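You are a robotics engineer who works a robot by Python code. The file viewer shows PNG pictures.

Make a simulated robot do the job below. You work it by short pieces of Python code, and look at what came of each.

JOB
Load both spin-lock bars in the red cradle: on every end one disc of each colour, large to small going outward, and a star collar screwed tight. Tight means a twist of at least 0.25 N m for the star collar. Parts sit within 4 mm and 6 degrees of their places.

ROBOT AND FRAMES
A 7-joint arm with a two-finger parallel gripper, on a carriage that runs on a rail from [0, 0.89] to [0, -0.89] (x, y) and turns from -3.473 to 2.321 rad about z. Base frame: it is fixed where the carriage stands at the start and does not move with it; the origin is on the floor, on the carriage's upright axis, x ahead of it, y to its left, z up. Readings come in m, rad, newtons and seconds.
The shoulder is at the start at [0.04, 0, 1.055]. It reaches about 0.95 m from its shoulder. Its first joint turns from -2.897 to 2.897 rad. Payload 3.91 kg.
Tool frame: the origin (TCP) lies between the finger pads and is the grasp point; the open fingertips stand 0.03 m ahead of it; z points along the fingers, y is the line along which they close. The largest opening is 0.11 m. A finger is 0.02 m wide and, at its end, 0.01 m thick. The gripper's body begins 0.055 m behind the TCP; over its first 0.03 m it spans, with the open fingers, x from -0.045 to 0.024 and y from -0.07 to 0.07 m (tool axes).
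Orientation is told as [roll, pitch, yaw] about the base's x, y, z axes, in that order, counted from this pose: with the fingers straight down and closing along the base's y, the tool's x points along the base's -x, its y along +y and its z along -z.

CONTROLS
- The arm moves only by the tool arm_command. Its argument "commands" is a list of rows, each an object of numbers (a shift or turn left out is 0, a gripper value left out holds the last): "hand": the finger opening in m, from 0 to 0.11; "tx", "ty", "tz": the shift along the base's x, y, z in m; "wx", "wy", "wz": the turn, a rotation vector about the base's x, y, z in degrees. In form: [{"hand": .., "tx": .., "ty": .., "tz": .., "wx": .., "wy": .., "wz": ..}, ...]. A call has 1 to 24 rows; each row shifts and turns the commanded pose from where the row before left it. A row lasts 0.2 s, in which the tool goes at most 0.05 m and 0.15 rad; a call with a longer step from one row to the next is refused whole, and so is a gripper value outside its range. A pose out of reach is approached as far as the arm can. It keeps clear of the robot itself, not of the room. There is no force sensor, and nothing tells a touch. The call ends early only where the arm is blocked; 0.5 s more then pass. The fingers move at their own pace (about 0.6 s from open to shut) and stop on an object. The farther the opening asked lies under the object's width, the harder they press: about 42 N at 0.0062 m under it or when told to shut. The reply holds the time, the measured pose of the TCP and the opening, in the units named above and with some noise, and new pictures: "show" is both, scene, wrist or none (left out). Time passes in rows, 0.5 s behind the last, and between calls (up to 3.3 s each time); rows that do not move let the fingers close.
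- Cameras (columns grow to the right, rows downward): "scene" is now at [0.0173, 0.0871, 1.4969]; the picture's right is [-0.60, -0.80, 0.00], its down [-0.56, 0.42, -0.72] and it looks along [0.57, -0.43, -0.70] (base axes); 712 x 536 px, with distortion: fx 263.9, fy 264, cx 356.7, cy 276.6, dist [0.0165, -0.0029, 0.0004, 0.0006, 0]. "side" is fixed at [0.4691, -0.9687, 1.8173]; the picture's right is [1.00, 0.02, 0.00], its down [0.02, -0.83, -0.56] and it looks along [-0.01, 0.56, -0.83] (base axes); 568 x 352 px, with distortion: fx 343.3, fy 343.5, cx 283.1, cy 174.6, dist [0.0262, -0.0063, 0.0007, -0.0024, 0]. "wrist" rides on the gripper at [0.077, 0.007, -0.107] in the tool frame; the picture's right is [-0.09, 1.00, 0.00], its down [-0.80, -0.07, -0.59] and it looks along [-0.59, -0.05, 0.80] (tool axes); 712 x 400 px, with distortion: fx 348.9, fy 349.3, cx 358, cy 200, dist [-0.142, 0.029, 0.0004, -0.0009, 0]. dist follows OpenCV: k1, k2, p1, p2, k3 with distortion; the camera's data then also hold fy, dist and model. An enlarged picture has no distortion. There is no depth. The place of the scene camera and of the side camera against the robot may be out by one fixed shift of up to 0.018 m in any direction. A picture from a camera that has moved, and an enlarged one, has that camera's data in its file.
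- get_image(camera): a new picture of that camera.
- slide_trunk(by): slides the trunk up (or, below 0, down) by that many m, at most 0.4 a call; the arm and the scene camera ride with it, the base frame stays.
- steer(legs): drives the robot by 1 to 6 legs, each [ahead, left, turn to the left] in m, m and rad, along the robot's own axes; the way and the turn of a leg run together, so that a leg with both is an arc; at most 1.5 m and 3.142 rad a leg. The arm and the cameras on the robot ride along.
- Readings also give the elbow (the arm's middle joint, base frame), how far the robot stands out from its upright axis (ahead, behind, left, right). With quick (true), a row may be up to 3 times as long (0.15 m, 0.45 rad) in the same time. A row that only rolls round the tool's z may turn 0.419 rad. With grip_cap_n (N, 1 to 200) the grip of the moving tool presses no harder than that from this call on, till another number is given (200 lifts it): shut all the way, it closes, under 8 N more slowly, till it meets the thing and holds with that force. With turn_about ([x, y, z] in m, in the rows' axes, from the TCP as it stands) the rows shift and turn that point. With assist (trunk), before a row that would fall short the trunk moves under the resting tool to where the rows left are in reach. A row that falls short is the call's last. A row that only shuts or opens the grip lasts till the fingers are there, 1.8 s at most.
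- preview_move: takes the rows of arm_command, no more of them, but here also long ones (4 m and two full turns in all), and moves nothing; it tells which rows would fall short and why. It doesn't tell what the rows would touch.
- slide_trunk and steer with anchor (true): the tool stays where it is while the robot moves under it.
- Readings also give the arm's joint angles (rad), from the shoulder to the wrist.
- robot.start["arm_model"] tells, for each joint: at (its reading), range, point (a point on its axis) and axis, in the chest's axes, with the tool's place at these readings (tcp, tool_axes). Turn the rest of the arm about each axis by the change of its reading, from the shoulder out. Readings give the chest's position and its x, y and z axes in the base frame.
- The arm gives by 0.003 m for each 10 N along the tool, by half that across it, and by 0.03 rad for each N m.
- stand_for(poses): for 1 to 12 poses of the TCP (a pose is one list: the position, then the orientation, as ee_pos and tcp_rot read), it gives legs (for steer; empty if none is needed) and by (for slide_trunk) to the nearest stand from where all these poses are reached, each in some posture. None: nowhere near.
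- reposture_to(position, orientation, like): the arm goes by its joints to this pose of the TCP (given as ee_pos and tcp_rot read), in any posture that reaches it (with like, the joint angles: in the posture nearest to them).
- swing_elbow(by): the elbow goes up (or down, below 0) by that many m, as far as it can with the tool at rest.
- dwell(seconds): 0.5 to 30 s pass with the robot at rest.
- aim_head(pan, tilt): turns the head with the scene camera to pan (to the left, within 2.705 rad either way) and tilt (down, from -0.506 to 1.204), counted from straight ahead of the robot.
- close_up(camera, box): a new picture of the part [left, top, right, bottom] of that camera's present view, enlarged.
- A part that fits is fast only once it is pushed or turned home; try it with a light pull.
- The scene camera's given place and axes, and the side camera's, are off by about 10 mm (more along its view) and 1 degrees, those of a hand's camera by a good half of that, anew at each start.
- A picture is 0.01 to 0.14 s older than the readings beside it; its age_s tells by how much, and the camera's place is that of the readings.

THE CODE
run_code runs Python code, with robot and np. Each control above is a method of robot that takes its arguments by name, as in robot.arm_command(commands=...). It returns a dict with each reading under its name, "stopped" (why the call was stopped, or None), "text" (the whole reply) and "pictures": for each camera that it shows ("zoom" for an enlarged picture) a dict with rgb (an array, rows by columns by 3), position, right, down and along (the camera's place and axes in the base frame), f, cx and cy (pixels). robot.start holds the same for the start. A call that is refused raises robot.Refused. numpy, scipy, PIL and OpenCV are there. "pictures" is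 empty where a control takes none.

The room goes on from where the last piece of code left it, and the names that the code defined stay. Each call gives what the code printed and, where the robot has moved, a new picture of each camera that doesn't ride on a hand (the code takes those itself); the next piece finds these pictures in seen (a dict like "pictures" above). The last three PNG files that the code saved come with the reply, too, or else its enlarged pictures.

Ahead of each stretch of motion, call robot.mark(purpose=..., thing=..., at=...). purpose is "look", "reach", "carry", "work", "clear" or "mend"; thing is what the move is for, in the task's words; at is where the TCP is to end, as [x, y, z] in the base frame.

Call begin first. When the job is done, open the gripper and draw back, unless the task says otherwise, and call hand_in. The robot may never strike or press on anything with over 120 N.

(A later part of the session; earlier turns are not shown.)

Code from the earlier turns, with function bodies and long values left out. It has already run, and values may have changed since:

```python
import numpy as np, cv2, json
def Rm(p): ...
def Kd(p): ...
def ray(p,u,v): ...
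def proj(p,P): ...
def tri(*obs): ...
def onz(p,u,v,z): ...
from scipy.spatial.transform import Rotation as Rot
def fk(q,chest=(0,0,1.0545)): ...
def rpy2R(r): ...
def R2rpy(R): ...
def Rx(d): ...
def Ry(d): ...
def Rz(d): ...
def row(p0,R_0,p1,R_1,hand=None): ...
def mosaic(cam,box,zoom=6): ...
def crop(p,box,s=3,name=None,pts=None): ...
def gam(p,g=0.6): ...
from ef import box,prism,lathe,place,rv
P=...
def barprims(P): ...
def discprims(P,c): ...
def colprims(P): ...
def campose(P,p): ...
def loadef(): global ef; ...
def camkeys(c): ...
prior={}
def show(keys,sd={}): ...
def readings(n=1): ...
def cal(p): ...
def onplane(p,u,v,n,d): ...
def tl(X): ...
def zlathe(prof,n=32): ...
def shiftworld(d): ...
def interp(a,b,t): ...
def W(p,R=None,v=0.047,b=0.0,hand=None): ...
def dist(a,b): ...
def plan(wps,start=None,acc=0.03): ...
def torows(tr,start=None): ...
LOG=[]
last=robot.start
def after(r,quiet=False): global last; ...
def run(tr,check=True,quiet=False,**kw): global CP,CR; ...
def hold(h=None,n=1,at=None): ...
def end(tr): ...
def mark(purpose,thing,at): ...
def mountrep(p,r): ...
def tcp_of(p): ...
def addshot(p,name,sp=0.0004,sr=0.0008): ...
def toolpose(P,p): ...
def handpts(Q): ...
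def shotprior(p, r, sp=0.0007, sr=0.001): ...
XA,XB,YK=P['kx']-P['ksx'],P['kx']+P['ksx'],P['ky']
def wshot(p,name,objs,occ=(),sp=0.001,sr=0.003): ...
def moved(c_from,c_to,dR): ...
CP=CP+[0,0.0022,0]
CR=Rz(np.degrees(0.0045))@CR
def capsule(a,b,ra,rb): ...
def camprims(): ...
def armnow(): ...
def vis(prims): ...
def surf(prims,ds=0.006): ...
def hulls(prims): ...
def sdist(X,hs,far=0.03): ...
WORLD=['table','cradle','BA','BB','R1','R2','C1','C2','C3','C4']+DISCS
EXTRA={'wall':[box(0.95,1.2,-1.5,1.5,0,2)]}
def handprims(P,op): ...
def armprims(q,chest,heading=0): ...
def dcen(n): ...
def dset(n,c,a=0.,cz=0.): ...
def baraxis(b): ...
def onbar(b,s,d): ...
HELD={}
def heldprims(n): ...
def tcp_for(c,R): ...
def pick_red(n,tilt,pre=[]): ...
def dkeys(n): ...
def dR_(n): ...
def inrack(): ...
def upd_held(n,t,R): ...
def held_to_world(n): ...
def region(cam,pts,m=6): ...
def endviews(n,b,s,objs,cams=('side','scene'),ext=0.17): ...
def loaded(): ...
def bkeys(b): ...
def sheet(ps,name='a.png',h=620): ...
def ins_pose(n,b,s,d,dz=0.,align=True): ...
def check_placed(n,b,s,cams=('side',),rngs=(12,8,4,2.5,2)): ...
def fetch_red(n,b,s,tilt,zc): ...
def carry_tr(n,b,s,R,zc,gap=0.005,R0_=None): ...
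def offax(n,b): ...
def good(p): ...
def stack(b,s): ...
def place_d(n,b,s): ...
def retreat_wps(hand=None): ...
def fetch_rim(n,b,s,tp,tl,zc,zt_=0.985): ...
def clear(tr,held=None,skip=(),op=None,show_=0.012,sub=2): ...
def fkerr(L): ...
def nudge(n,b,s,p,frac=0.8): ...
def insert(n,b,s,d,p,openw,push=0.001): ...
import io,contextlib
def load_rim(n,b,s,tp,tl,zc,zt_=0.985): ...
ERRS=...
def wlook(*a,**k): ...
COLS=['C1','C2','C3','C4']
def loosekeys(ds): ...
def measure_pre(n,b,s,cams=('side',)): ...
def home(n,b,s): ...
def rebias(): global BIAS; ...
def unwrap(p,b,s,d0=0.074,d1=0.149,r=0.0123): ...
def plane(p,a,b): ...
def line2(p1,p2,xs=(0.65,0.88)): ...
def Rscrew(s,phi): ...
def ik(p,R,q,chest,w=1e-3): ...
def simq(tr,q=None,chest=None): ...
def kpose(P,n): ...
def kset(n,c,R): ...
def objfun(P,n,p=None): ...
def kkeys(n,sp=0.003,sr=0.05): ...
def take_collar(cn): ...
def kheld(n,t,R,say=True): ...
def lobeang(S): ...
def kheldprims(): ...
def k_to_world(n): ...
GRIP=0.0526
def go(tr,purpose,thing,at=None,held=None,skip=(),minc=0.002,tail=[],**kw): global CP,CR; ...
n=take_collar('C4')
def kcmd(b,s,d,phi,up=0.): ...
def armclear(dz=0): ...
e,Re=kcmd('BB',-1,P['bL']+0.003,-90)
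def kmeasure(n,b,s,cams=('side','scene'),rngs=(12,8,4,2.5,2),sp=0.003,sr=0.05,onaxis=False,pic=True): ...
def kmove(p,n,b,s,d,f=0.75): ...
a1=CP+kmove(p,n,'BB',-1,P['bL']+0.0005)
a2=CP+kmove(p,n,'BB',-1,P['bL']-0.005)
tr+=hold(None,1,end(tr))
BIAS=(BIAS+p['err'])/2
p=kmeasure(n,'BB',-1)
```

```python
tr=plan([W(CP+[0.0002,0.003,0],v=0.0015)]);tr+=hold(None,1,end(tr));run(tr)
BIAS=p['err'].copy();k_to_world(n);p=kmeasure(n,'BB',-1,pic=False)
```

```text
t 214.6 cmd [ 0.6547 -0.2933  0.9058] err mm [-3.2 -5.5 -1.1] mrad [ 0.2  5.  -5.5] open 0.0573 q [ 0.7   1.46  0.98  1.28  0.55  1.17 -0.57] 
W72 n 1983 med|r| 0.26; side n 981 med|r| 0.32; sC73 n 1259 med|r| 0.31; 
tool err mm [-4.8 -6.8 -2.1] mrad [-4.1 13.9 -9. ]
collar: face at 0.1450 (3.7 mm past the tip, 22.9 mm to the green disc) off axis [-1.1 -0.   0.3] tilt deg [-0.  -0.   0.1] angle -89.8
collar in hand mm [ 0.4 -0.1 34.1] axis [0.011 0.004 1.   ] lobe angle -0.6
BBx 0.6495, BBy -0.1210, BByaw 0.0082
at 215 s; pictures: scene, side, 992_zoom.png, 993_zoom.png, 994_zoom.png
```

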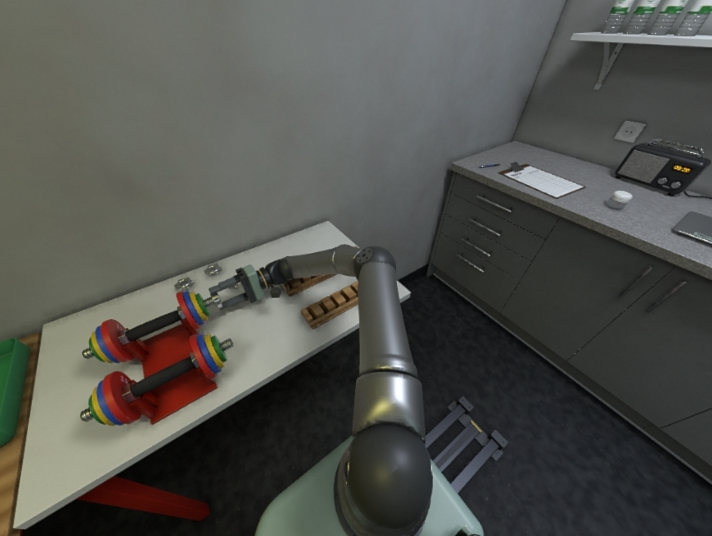

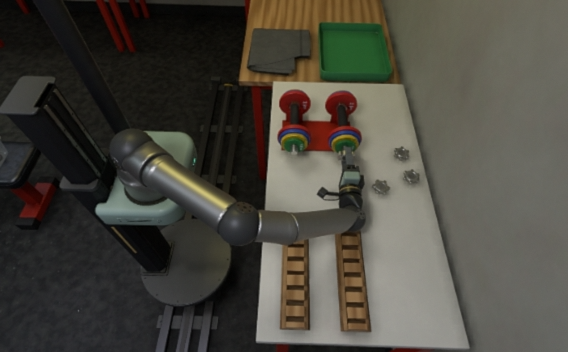

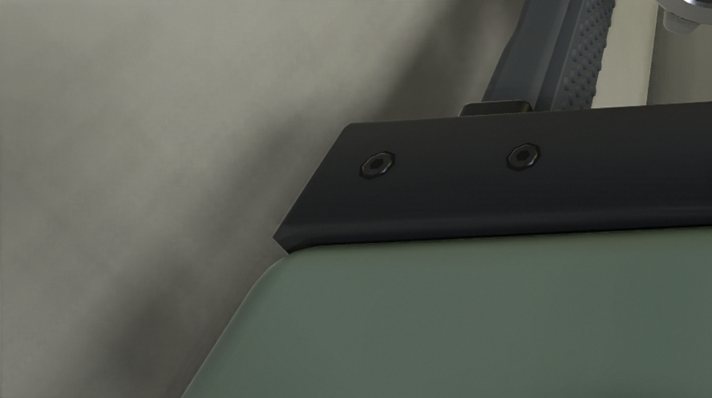

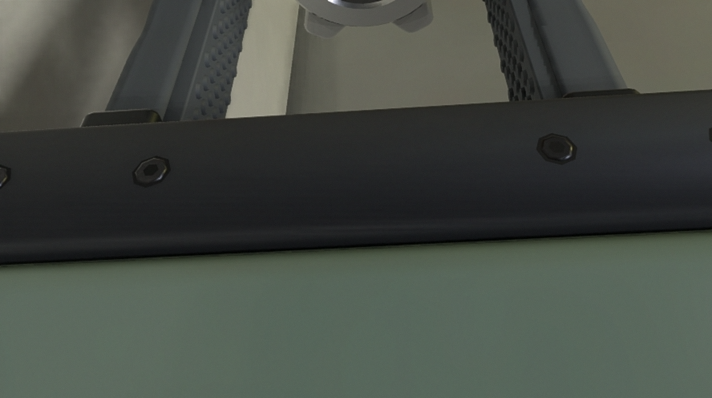

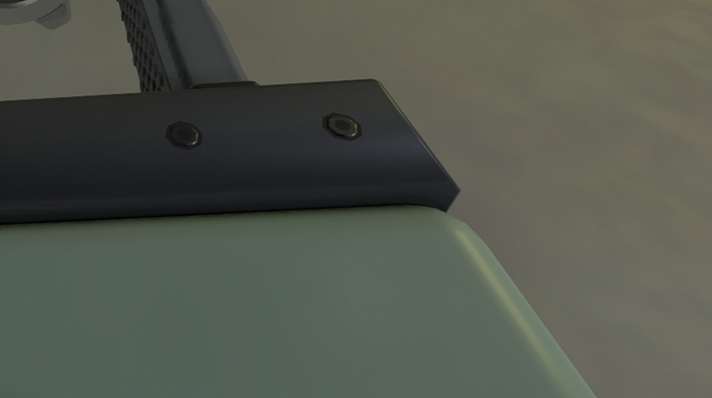

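```python
BFIX={'BA':dict(x=0.4795,yaw=-0.0008),'BB':dict(x=0.6493,yaw=0.004)}
def bkeys(b):
    prior[b+'x']=(BFIX[b]['x'],0.0002);prior[b+'y']=(P[b+'y'],0.001);prior[b+'yaw']=(BFIX[b]['yaw'],0.0012);return [b+'x',b+'y',b+'yaw']
P['BByaw']=0.004;P['BBx']=0.6493
def roll(deg,adv=0.,at=None,step=22.5,hand=None,shift=(0,0,0)):
    p,R=at or (CP,CR);k=int(np.ceil(abs(deg)/step-1e-6))
    return [(p+(R[:,2]*adv+np.array(shift))*(i+1)/k,R@Rz(deg*(i+1)/k),hand) for i in range(k)]
BIAS=np.array([-0.0044,-0.0024,-0.0022])
tr=roll(180,0.001);clear(tr,skip=[n],op=0.058)
try:run(tr)
except robot.Refused as ex:
    print('refused',ex);run(roll(180))
BIAS=np.array([-0.0044,-0.0045,-0.0022]);k_to_world(n);p=kmeasure(n,'BB',-1);ERRS[-3:]=[]
```

```text
rows 8 clear: 
t 216.7 cmd [ 0.6547 -0.2923  0.9058] err mm [-5.4 -2.5 -0.9] mrad [2.2 1.  7.1] open 0.0573 q [0.46 1.25 0.47 1.27 1.06 1.43 2.34] 
W74 n 1994 med|r| 0.21; side n 976 med|r| 0.29; sC75 n 1211 med|r| 0.30; 
tool err mm [-4.9 -4.7 -2.6] mrad [-0.7 -0.6  5.8]
collar: face at 0.1420 (6.7 mm past the tip, 20.1 mm to the green disc) off axis [0.1 0.  0.1] tilt deg [0.2 0.  0.3] angle 89.4
collar in hand mm [ 0.5 -0.1 33.8] axis [0.012 0.002 1.   ] lobe angle -0.6
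BBx 0.6493, BBy -0.1211, BByaw 0.0040
at 217 s; pictures: scene, side, a.png
```

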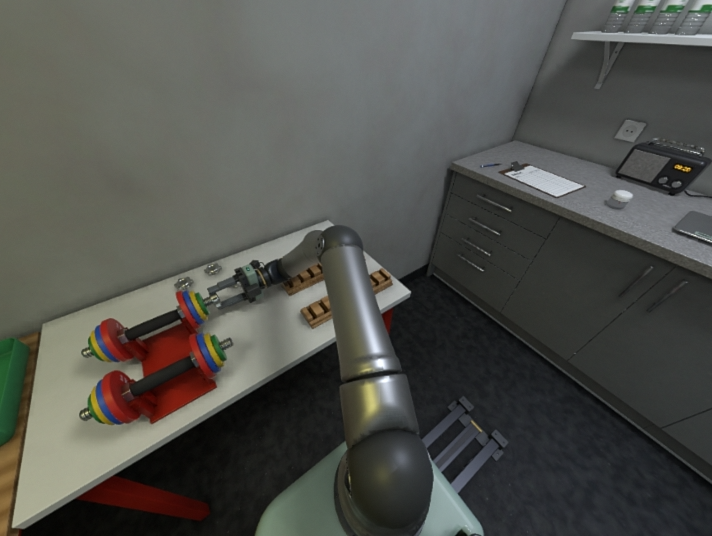

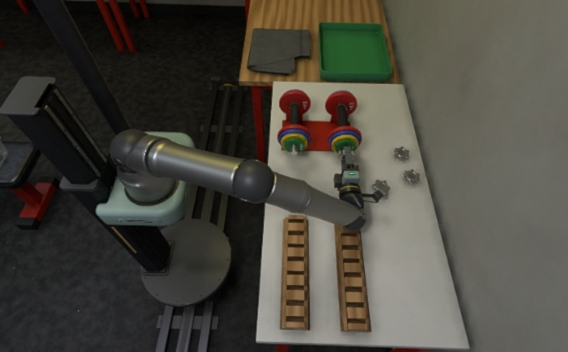

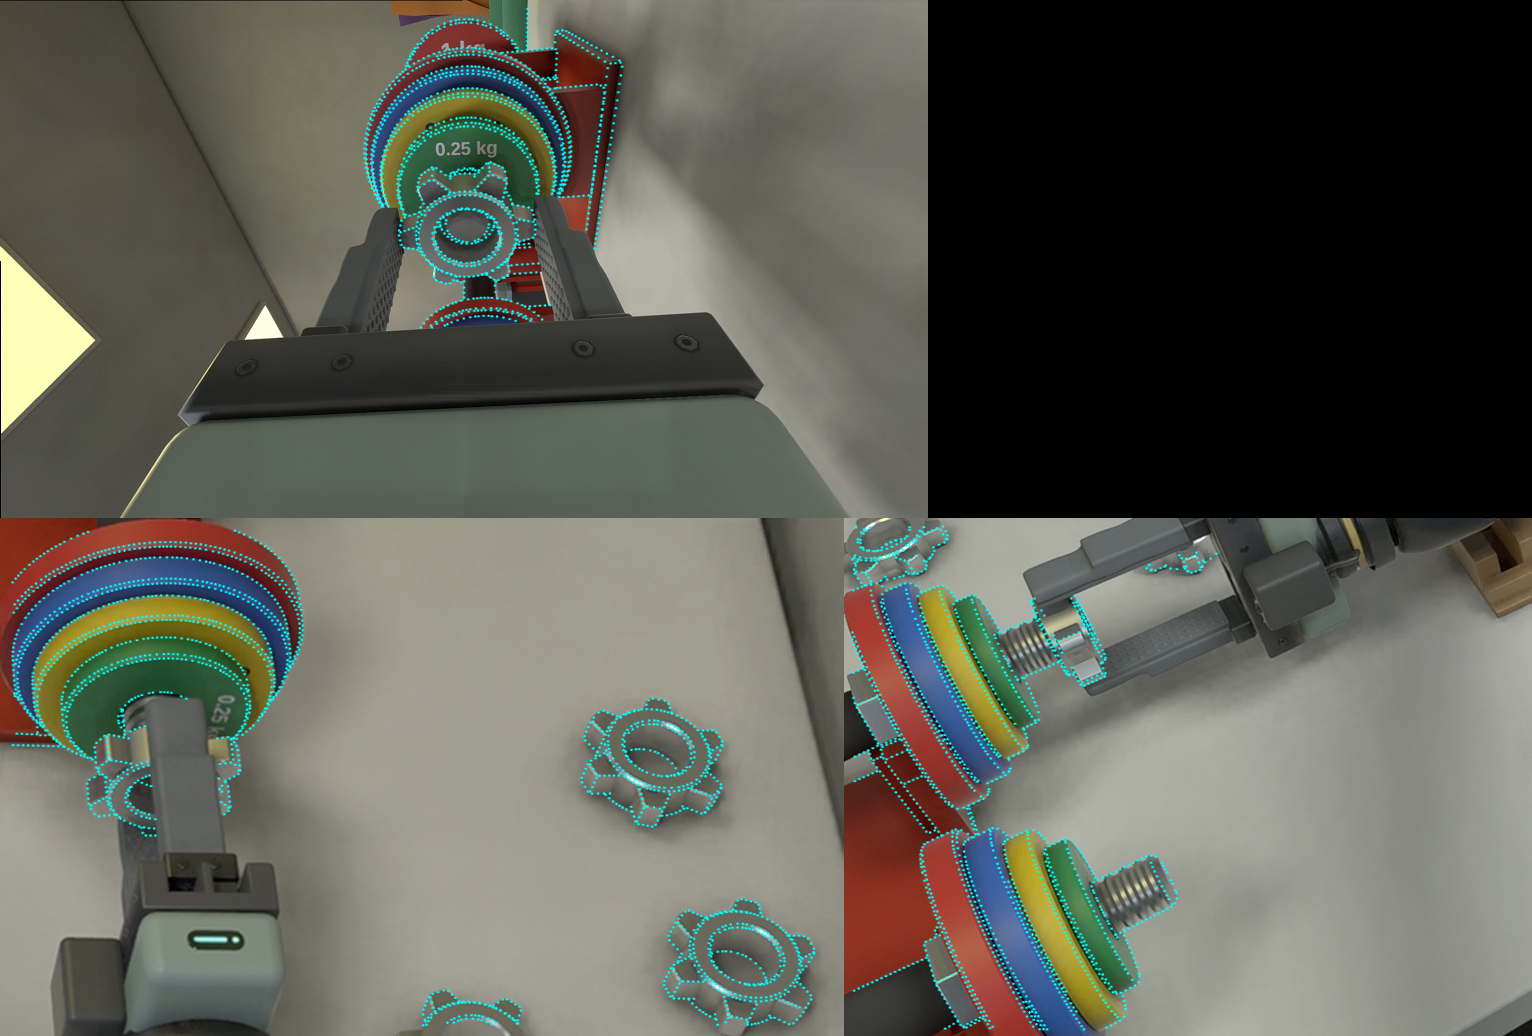

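```python
tr=plan([W(CP-CR[:,2]*0.0042,v=0.0025)]);run(tr)
BIAS=np.array([-0.0046,-0.0005,-0.0024]);p=kmeasure(n,'BB',-1,cams=('scene',),sp=0.002);ERRS.pop()
```

```text
t 217.2 cmd [ 0.6547 -0.2965  0.9058] err mm [-5.3  1.7 -0.9] mrad [ 3.2  2.  10.1] open 0.0573 q [0.46 1.25 0.47 1.27 1.05 1.43 2.34] 
W76 n 1972 med|r| 0.27; sC77 n 1172 med|r| 0.35; 
tool err mm [-4.8 -1.1 -2.7] mrad [-1.7  1.8  7.7]
collar: face at 0.1425 (6.2 mm past the tip, 20.4 mm to the green disc) off axis [ 0.1  0.  -0.1] tilt deg [0.6 0.  0.6] angle 89.4
collar in hand mm [ 0.5 -0.  33.9] axis [0.018 0.009 1.   ] lobe angle -0.7
BBx 0.6493, BBy -0.1212, BByaw 0.0041
at 217 s; pictures: scene, side, a.png
```

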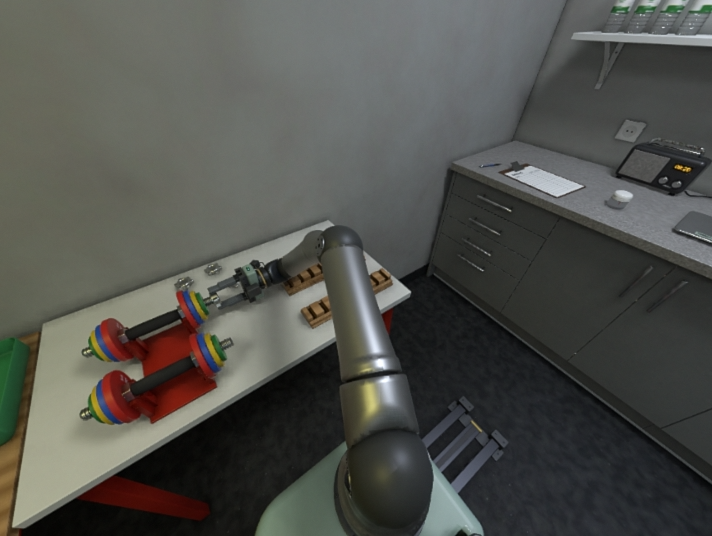

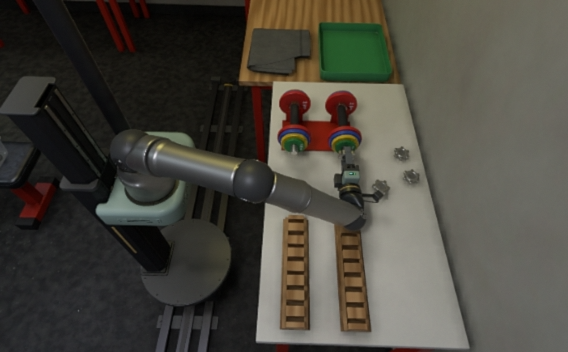

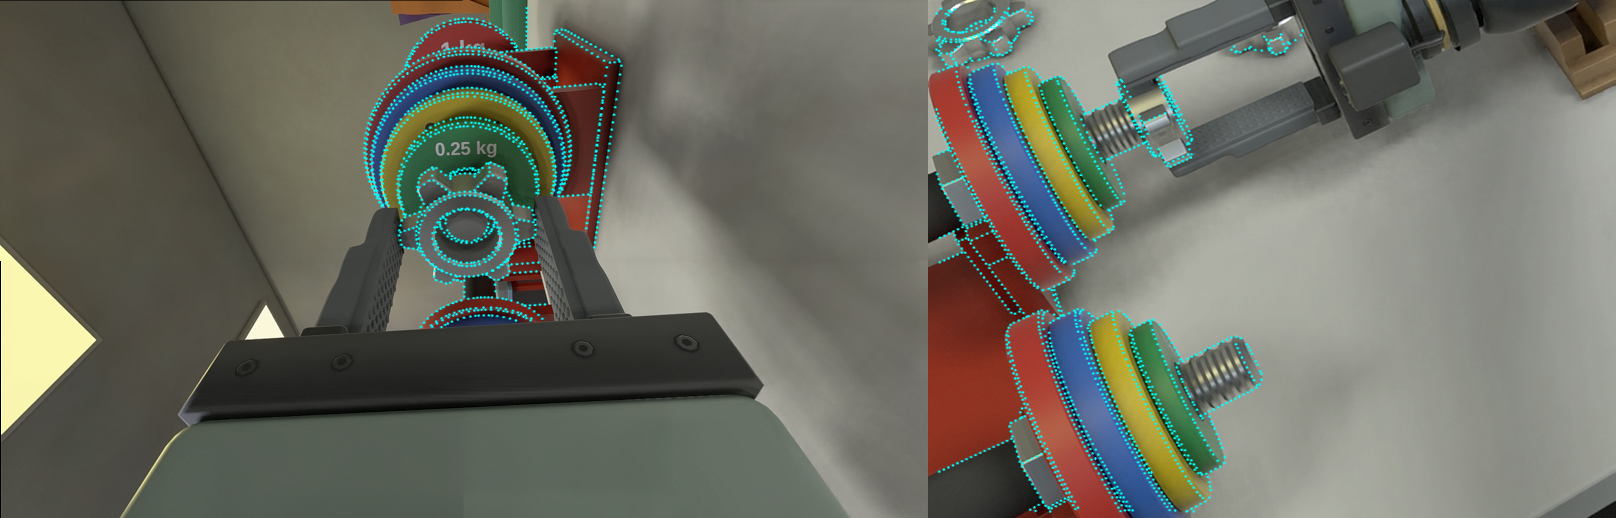

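```python
tr=plan([W(CP-CR[:,2]*0.0025,v=0.0025)]);run(tr)
BIAS=np.array([-0.0046,0.001,-0.0024]);p=kmeasure(n,'BB',-1,cams=('scene',),sp=0.002);ERRS.pop()
```

```text
t 217.6 cmd [ 0.6547 -0.299   0.9058] err mm [-5.3  4.2 -0.9] mrad [ 3.2  2.  10.1] open 0.0573 q [0.46 1.25 0.47 1.27 1.05 1.43 2.34] 
W78 n 1979 med|r| 0.25; sC79 n 1140 med|r| 0.40; 
tool err mm [-4.8  1.3 -2.7] mrad [-1.7  1.8  8.4]
collar: face at 0.1425 (6.2 mm past the tip, 20.5 mm to the green disc) off axis [ 0.1  0.  -0.2] tilt deg [0.7 0.  0.6] angle 89.4
collar in hand mm [ 0.5  0.  33.9] axis [0.019 0.01  1.   ] lobe angle -0.7
BBx 0.6493, BBy -0.1213, BByaw 0.0041
at 218 s; pictures: scene, side, a.png
```

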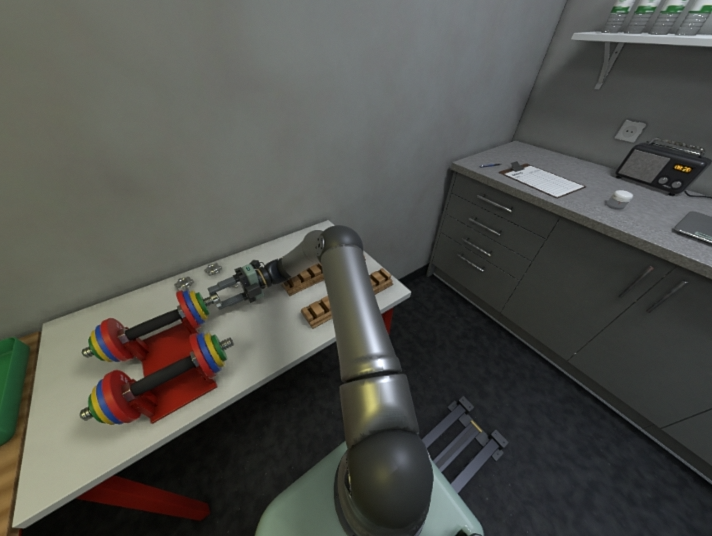

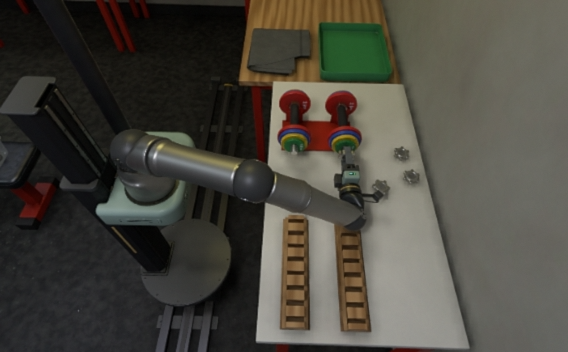

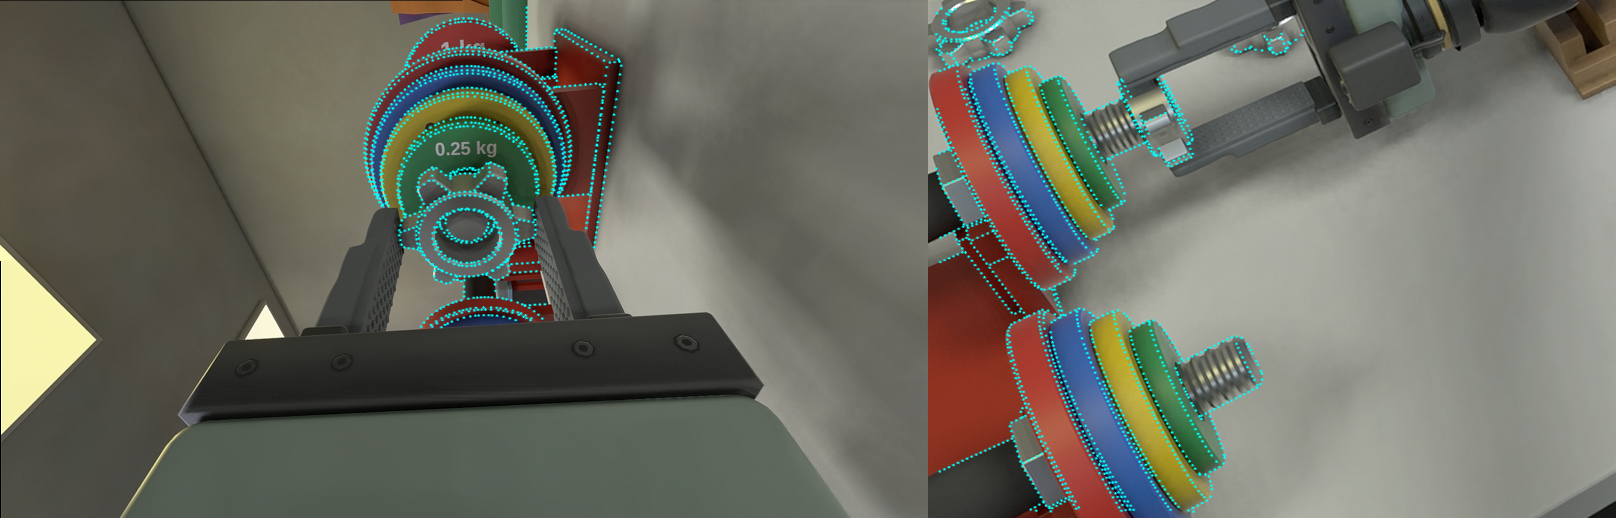

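```python
OPEN=0.068
a=(CP+CR[:,2]*0.003,CR)
tr=[(a[0],a[1],None)]+hold(OPEN,1,a)+roll(-180,at=a)
mark('work','star collar',a[0]);run(tr)
BIAS=np.array([-0.0046,-0.002,-0.0024]);p=kmeasure(n,'BB',-1,sp=0.002);armclear();print(last['elbow'])
```

```text
t 220.4 cmd [ 0.6547 -0.296   0.9058] err mm [-1.6 -1.9 -1. ] mrad [ 1.2 -5.  -5.5] open 0.0685 q [ 0.7   1.45  0.96  1.28  0.57  1.18 -0.59] 
W80 n 1981 med|r| 0.25; side n 959 med|r| 0.33; sC81 n 1234 med|r| 0.32; 
tool err mm [-4.1 -3.5 -2.5] mrad [-3.   9.4 -4. ]
collar: face at 0.1420 (6.7 mm past the tip, 20.0 mm to the green disc) off axis [-0.1 -0.   0.3] tilt deg [ 0.1  0.  -0.5] angle 90.3
collar in hand mm [ 0.7  0.3 36.4] axis [0.013 0.002 1.   ] lobe angle -0.3
BBx 0.6494, BBy -0.1212, BByaw 0.0044
arm clear {'table': 45, 'R2': 11}
[0.3515, -0.6112, 1.0773]
at 220 s; pictures: scene, side, a.png
```

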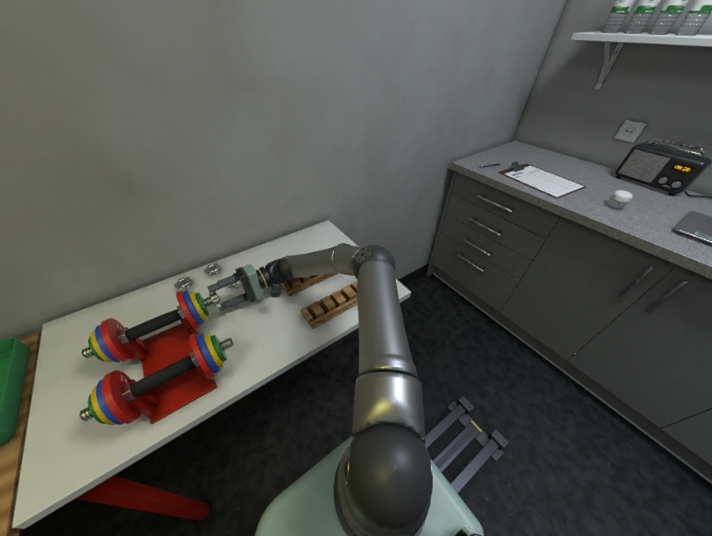

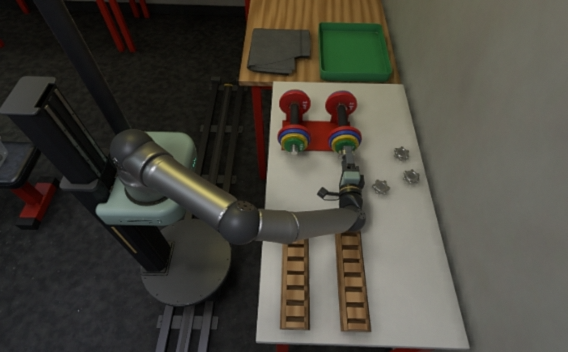

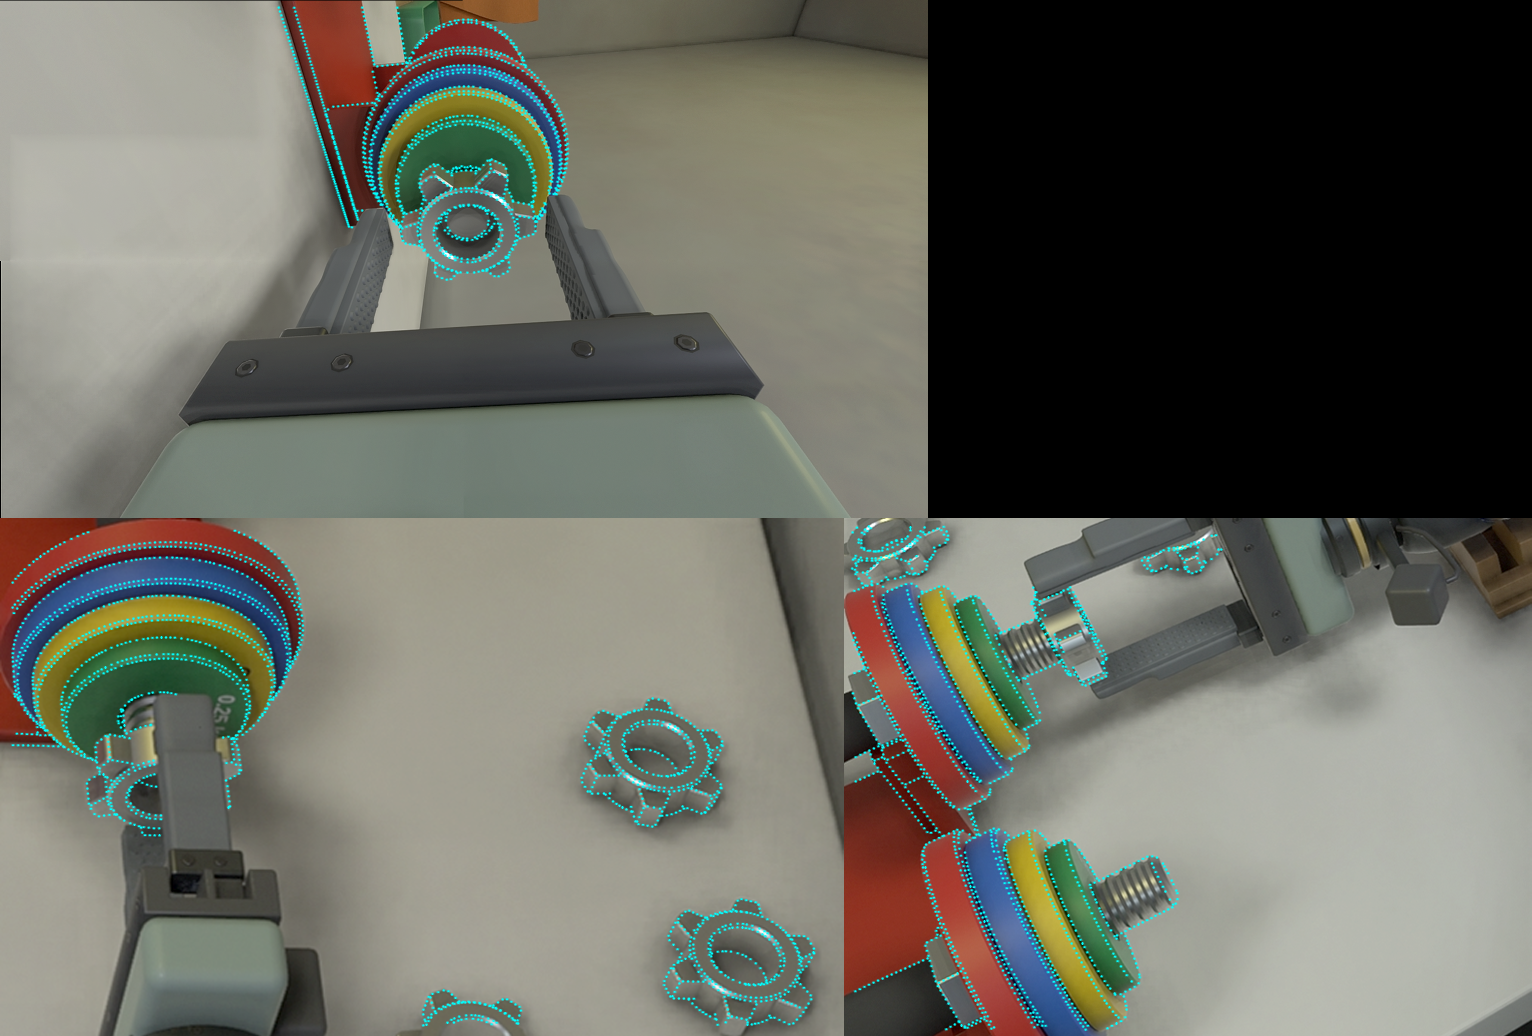

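```python
PITCH=0.006
def sroll(deg,adv=0.,at=None,shift=(0,0,0),vmax=23.5):
    p,R=at or (CP,CR);k=int(np.ceil((abs(deg)-0.9*vmax)/vmax))+2 if abs(deg)>vmax else 1
    w=np.ones(k)
    if k>2:w[0]=0.5;w[-1]=0.4
    f=np.cumsum(w)/w.sum()
    return [(p+(R[:,2]*adv+np.array(shift))*u,R@Rz(deg*u),None) for u in f]
def regrip_rows(p,f=0.7):
    "small correction from the last free measurement, then the grip"
    e=CR@(HELD['c']-[0,-0.00015,0.0340])*f;la=lobeang(HELD['R']);R=CR@Rz(la if abs(la)>1.5 else 0)
    a=(CP+e,R);tr=[]
    if np.linalg.norm(e)>0.001 or abs(la)>1.5:tr=[(a[0],a[1],None)]+(hold(None,1,a) if abs(la)>4 else [])
    else:a=(CP,CR)
    return tr+hold(GRIP,1,a),a
def kadvance(n,b,s,deg):
    c,S=kpose(P,n);_,a=baraxis(b);kset(n,c-s*a*PITCH*deg/360,rv(-s*a*np.radians(deg))@S)
def cycle(p,n,b,s,deg=180,back=None,cams=('scene',)):
    global BIAS
    tr,a=regrip_rows(p);tr+=sroll(deg,PITCH*deg/360,a);tr+=hold(None,1,end(tr));tr+=hold(OPEN,1,end(tr));tr+=sroll(-(back or deg),at=end(tr))
    run(tr,quiet=True);kadvance(n,b,s,deg);BIAS=(BIAS+p['err'])/2
    with contextlib.redirect_stdout(io.StringIO()):q=kmeasure(n,b,s,cams=cams,sp=0.002)
    print('t %.1f'%last['t'],'gap %.1f mm'%(q['gap']*1000),'d %.4f'%q['d'],'in hand',(HELD['c']*1000).round(1),'lobe %.1f'%lobeang(HELD['R']),'bar y %.4f'%P[b+'y'],'elbow z %.3f'%last['elbow'][2],'q7 %.2f'%last['joint angles'][6],'fit',good(q))
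    return q
def rundown(p,n,b,s,stop=0.0045,cams=('scene',),nmax=8):
    for _ in range(nmax):
        if p['gap']<=stop:break
        q=cycle(p,n,b,s,cams=cams);ok=abs(p['d']-q['d']-0.003)<0.001 and good(q) and last['elbow'][2]>0.98;p=q
        if not ok:print('CHECK');break
    return p
mark('work','star collar',CP+CR[:,2]*0.02)
p=rundown(p,n,'BB',-1,nmax=3)
```

```text
t 225.6 gap 17.2 mm d 0.1392 in hand [-0.1  0.3 34.2] lobe -0.0 bar y -0.1214 elbow z 1.078 q7 -0.60 fit True
t 230.7 gap 14.1 mm d 0.1359 in hand [-0.4 -0.8 34.2] lobe 0.5 bar y -0.1216 elbow z 1.078 q7 -0.59 fit True
t 235.5 gap 11.2 mm d 0.1331 in hand [-0.1  0.1 34.2] lobe 0.5 bar y -0.1215 elbow z 1.077 q7 -0.60 fit True
at 235 s; pictures: scene, side, a.png
```

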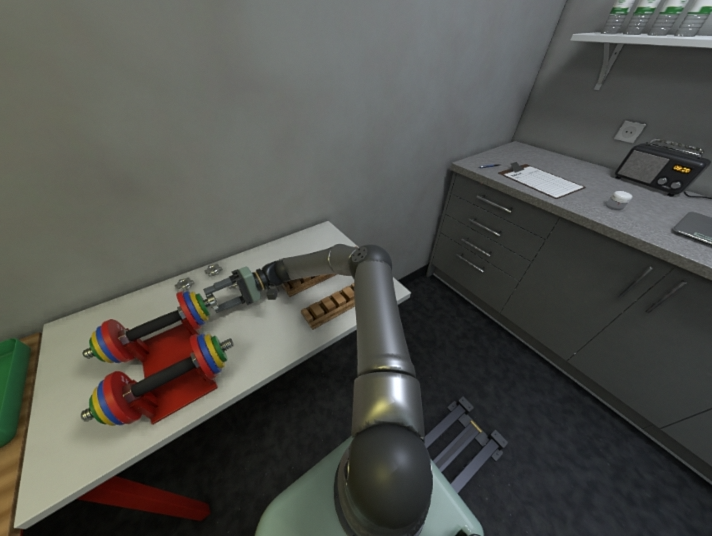

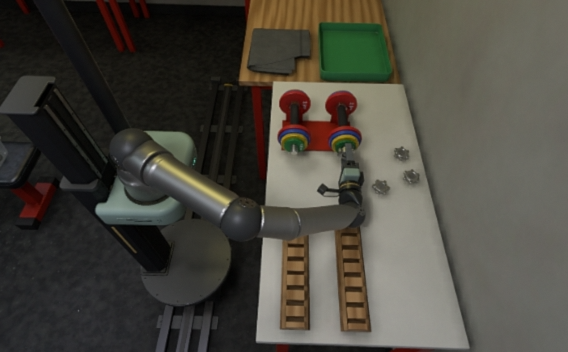

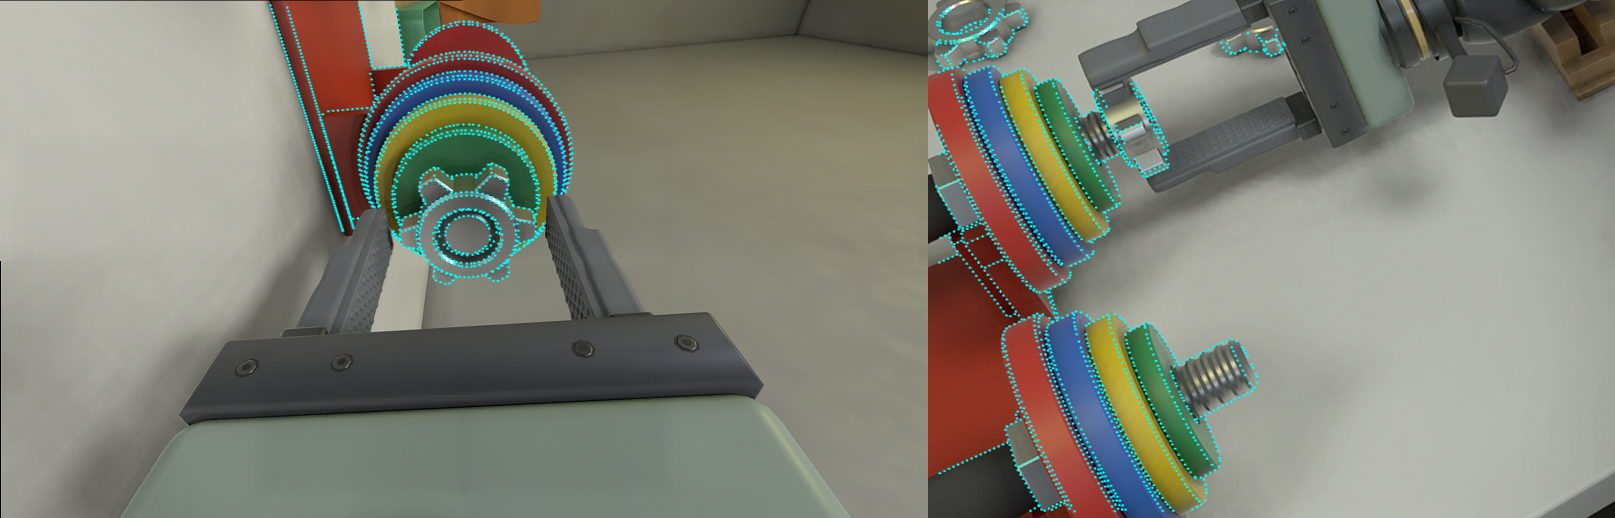

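```python
p=rundown(p,n,'BB',-1,nmax=3)
p=kmeasure(n,'BB',-1,sp=0.002)
c,a=baraxis('BB');print([(d,round(-(dcen(d)-c)@a,4)) for d in stack('BB',-1)],'nominal seat',P['bho']+sum(P['T'+k] for k in'rbyg'))
```

```text
t 240.6 gap 8.3 mm d 0.1303 in hand [-0.3  0.8 33.5] lobe 0.6 bar y -0.1214 elbow z 1.082 q7 -0.61 fit True
t 245.8 gap 5.4 mm d 0.1273 in hand [ 0.1  0.3 33.9] lobe 0.8 bar y -0.1215 elbow z 1.081 q7 -0.61 fit True
t 250.9 gap 1.4 mm d 0.1244 in hand [ 0.5 -0.5 34.3] lobe 1.1 bar y -0.1214 elbow z 1.086 q7 -0.62 fit True
W94 n 2090 med|r| 0.29; side n 930 med|r| 0.38; sC95 n 1182 med|r| 0.37; 
tool err mm [-3.7 -3.3 -2.2] mrad [-2.9 -2.9 -6.2]
collar: face at 0.1243 (24.5 mm past the tip, 2.1 mm to the green disc) off axis [-0.1 -0.   0.1] tilt deg [ 0.3  0.  -0.4] angle 91.0
collar in hand mm [ 0.6 -0.5 34.2] axis [ 0.013 -0.002  1.   ] lobe angle 1.1
BBx 0.6495, BBy -0.1211, BByaw 0.0047
[('D25r', np.float64(0.0811)), ('D24b', np.float64(0.0947)), ('D26y', np.float64(0.1062)), ('D27g', np.float64(0.1171))] nominal seat 0.12184356185074335
at 251 s; pictures: scene, side, a.png
```

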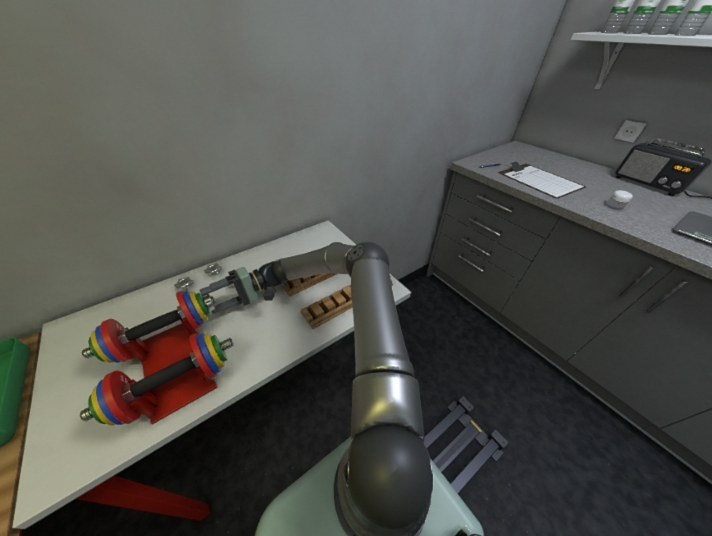

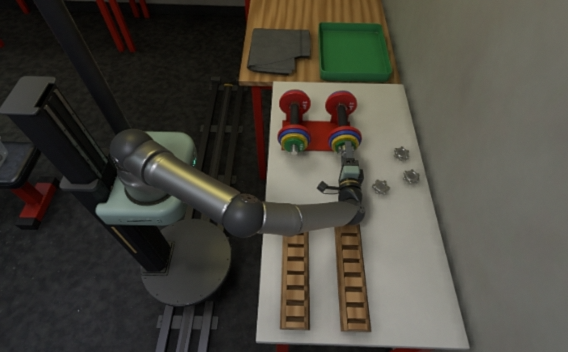

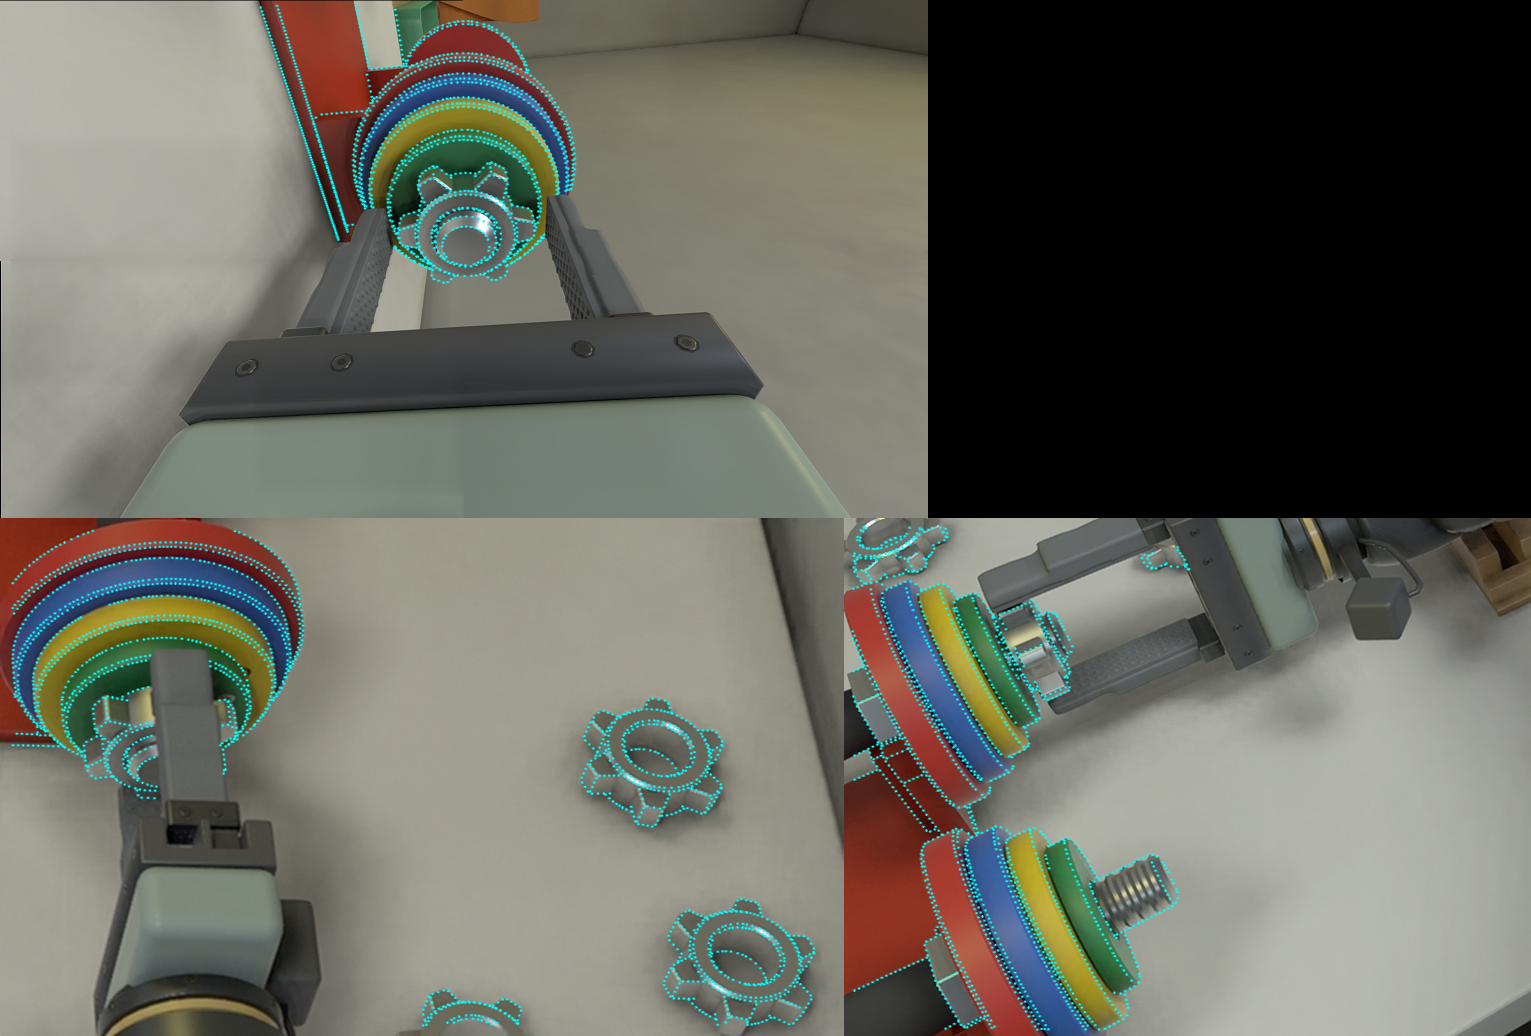

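```python
def lagread():
    L=LOG[-1];return -(Rot.from_matrix(L['R']@L['CR'].T).as_rotvec()@L['CR'][:,2])*1000
def tmeasure(n,b,s,cams=('scene',)):
    k_to_world(n)
    with contextlib.redirect_stdout(io.StringIO()):q=kmeasure(n,b,s,cams=cams,sp=0.002,sr=0.1)
    lag=-(Rot.from_matrix(q['R']@CR.T).as_rotvec()@CR[:,2])*1000;phi=Rot.from_matrix(Rscrew(s,0).T@CR).as_rotvec(degrees=True)[2]
    print('phi %.1f'%phi,'lag mrad cam %.1f read %.1f'%(lag,lagread()),'d %.4f'%q['d'],'gap %.1f'%(q['gap']*1000),'lobe in hand %.1f'%lobeang(HELD['R']),'open',last['opening'],'err',(q['err']*1000).round(1),good(q))
    q['lag']=(lag+lagread())/2;return q
LIGHT=0.0552
tr,a=regrip_rows(p);tr[-1]=(tr[-1][0],tr[-1][1],LIGHT)
run(tr+sroll(105,PITCH*105/360,a));BIAS=(BIAS+p['err'])/2;HELD['c']=np.array([0.0002,-0.0002,0.034]);p=tmeasure(n,'BB',-1)
def tstep(deg,n,b,s):
    run(sroll(deg,PITCH*deg/360),quiet=True);return tmeasure(n,b,s)
if p['lag']<12:p=tstep(12,n,'BB',-1)
```

```text
t 252.9 cmd [ 0.6542 -0.2746  0.9062] err mm [-4.2 -0.9 -2.5] mrad [-8.5  6.8  6.4] open 0.0576 q [0.51 1.29 0.62 1.29 0.95 1.31 1.07] 
phi 15.0 lag mrad cam -3.8 read -6.8 d 0.1224 gap 0.3 lobe in hand 1.1 open 0.0576 err [-4.  -2.7 -3.1] True
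phi 27.0 lag mrad cam 2.3 read -2.5 d 0.1223 gap 0.2 lobe in hand 1.0 open 0.0576 err [-4.1 -2.8 -3.1] True
at 253 s; pictures: scene, side, a.png
```

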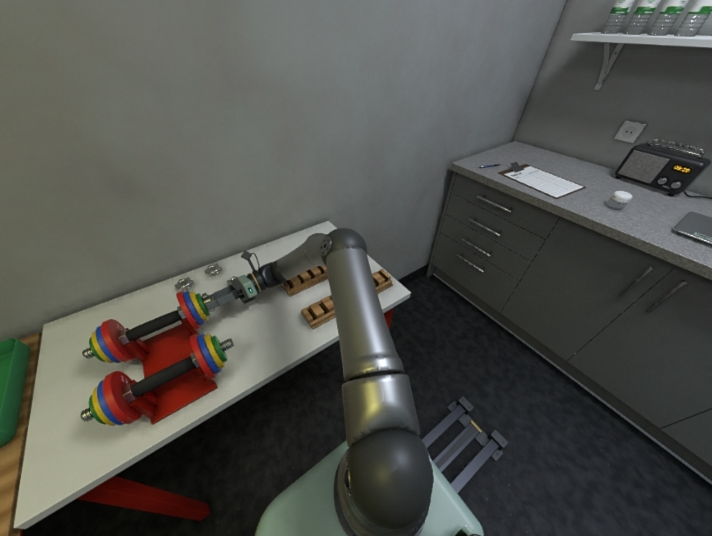

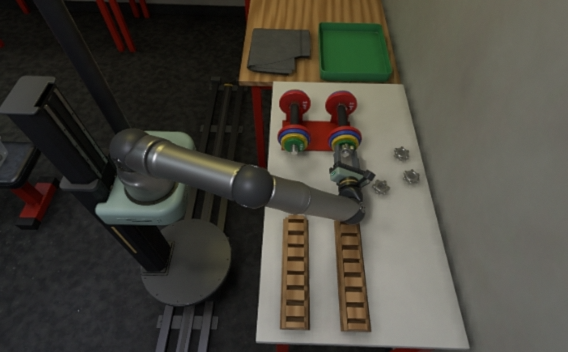

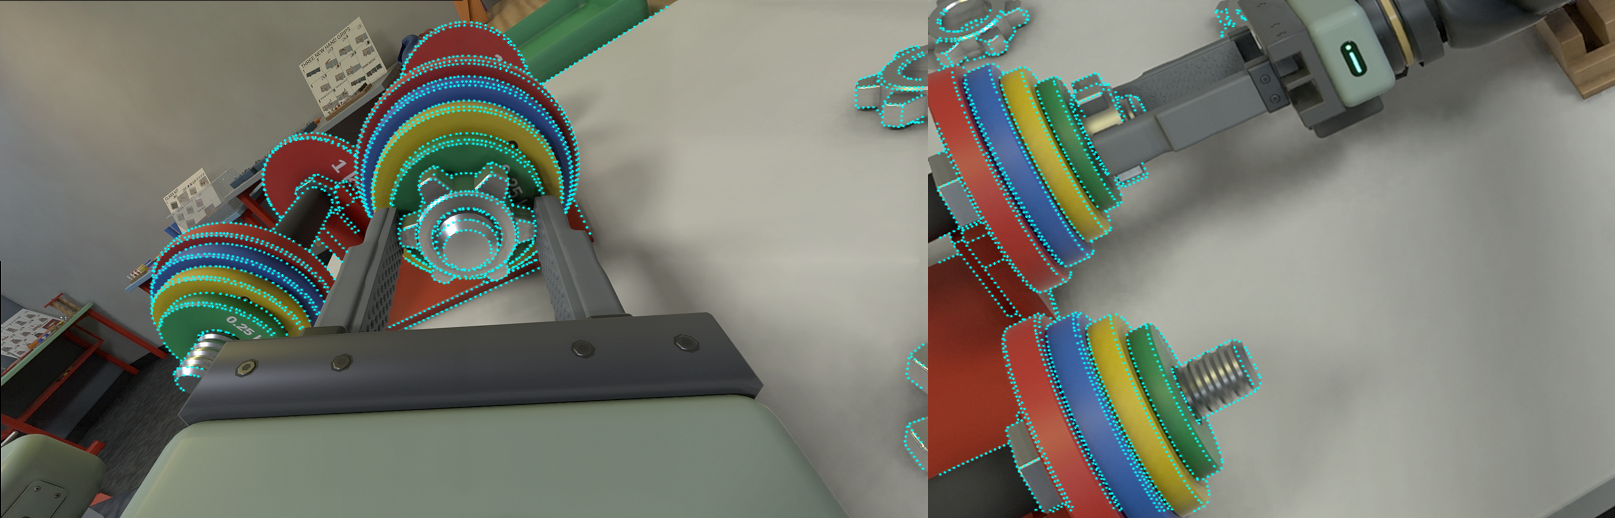

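```python
_bkeys=bkeys
def bkeys(b):
    prior[b+'r']=(0,0.05);return _bkeys(b)+[b+'r']
P['BBr']=0
p=tmeasure(n,'BB',-1);print('bar roll deg',np.degrees(P['BBr']))
p=tstep(10,n,'BB',-1);print('bar roll deg',np.degrees(P['BBr']))
```

```text
phi 27.0 lag mrad cam 2.3 read -2.5 d 0.1223 gap 0.2 lobe in hand 1.0 open 0.0576 err [-4.1 -2.8 -3.1] True
bar roll deg 1.3741402678469326
phi 37.0 lag mrad cam -0.4 read -4.0 d 0.1222 gap 0.1 lobe in hand 1.1 open 0.0576 err [-4.2 -2.9 -3.1] True
bar roll deg 1.2876443128021644
at 254 s; pictures: scene, side, a.png
```

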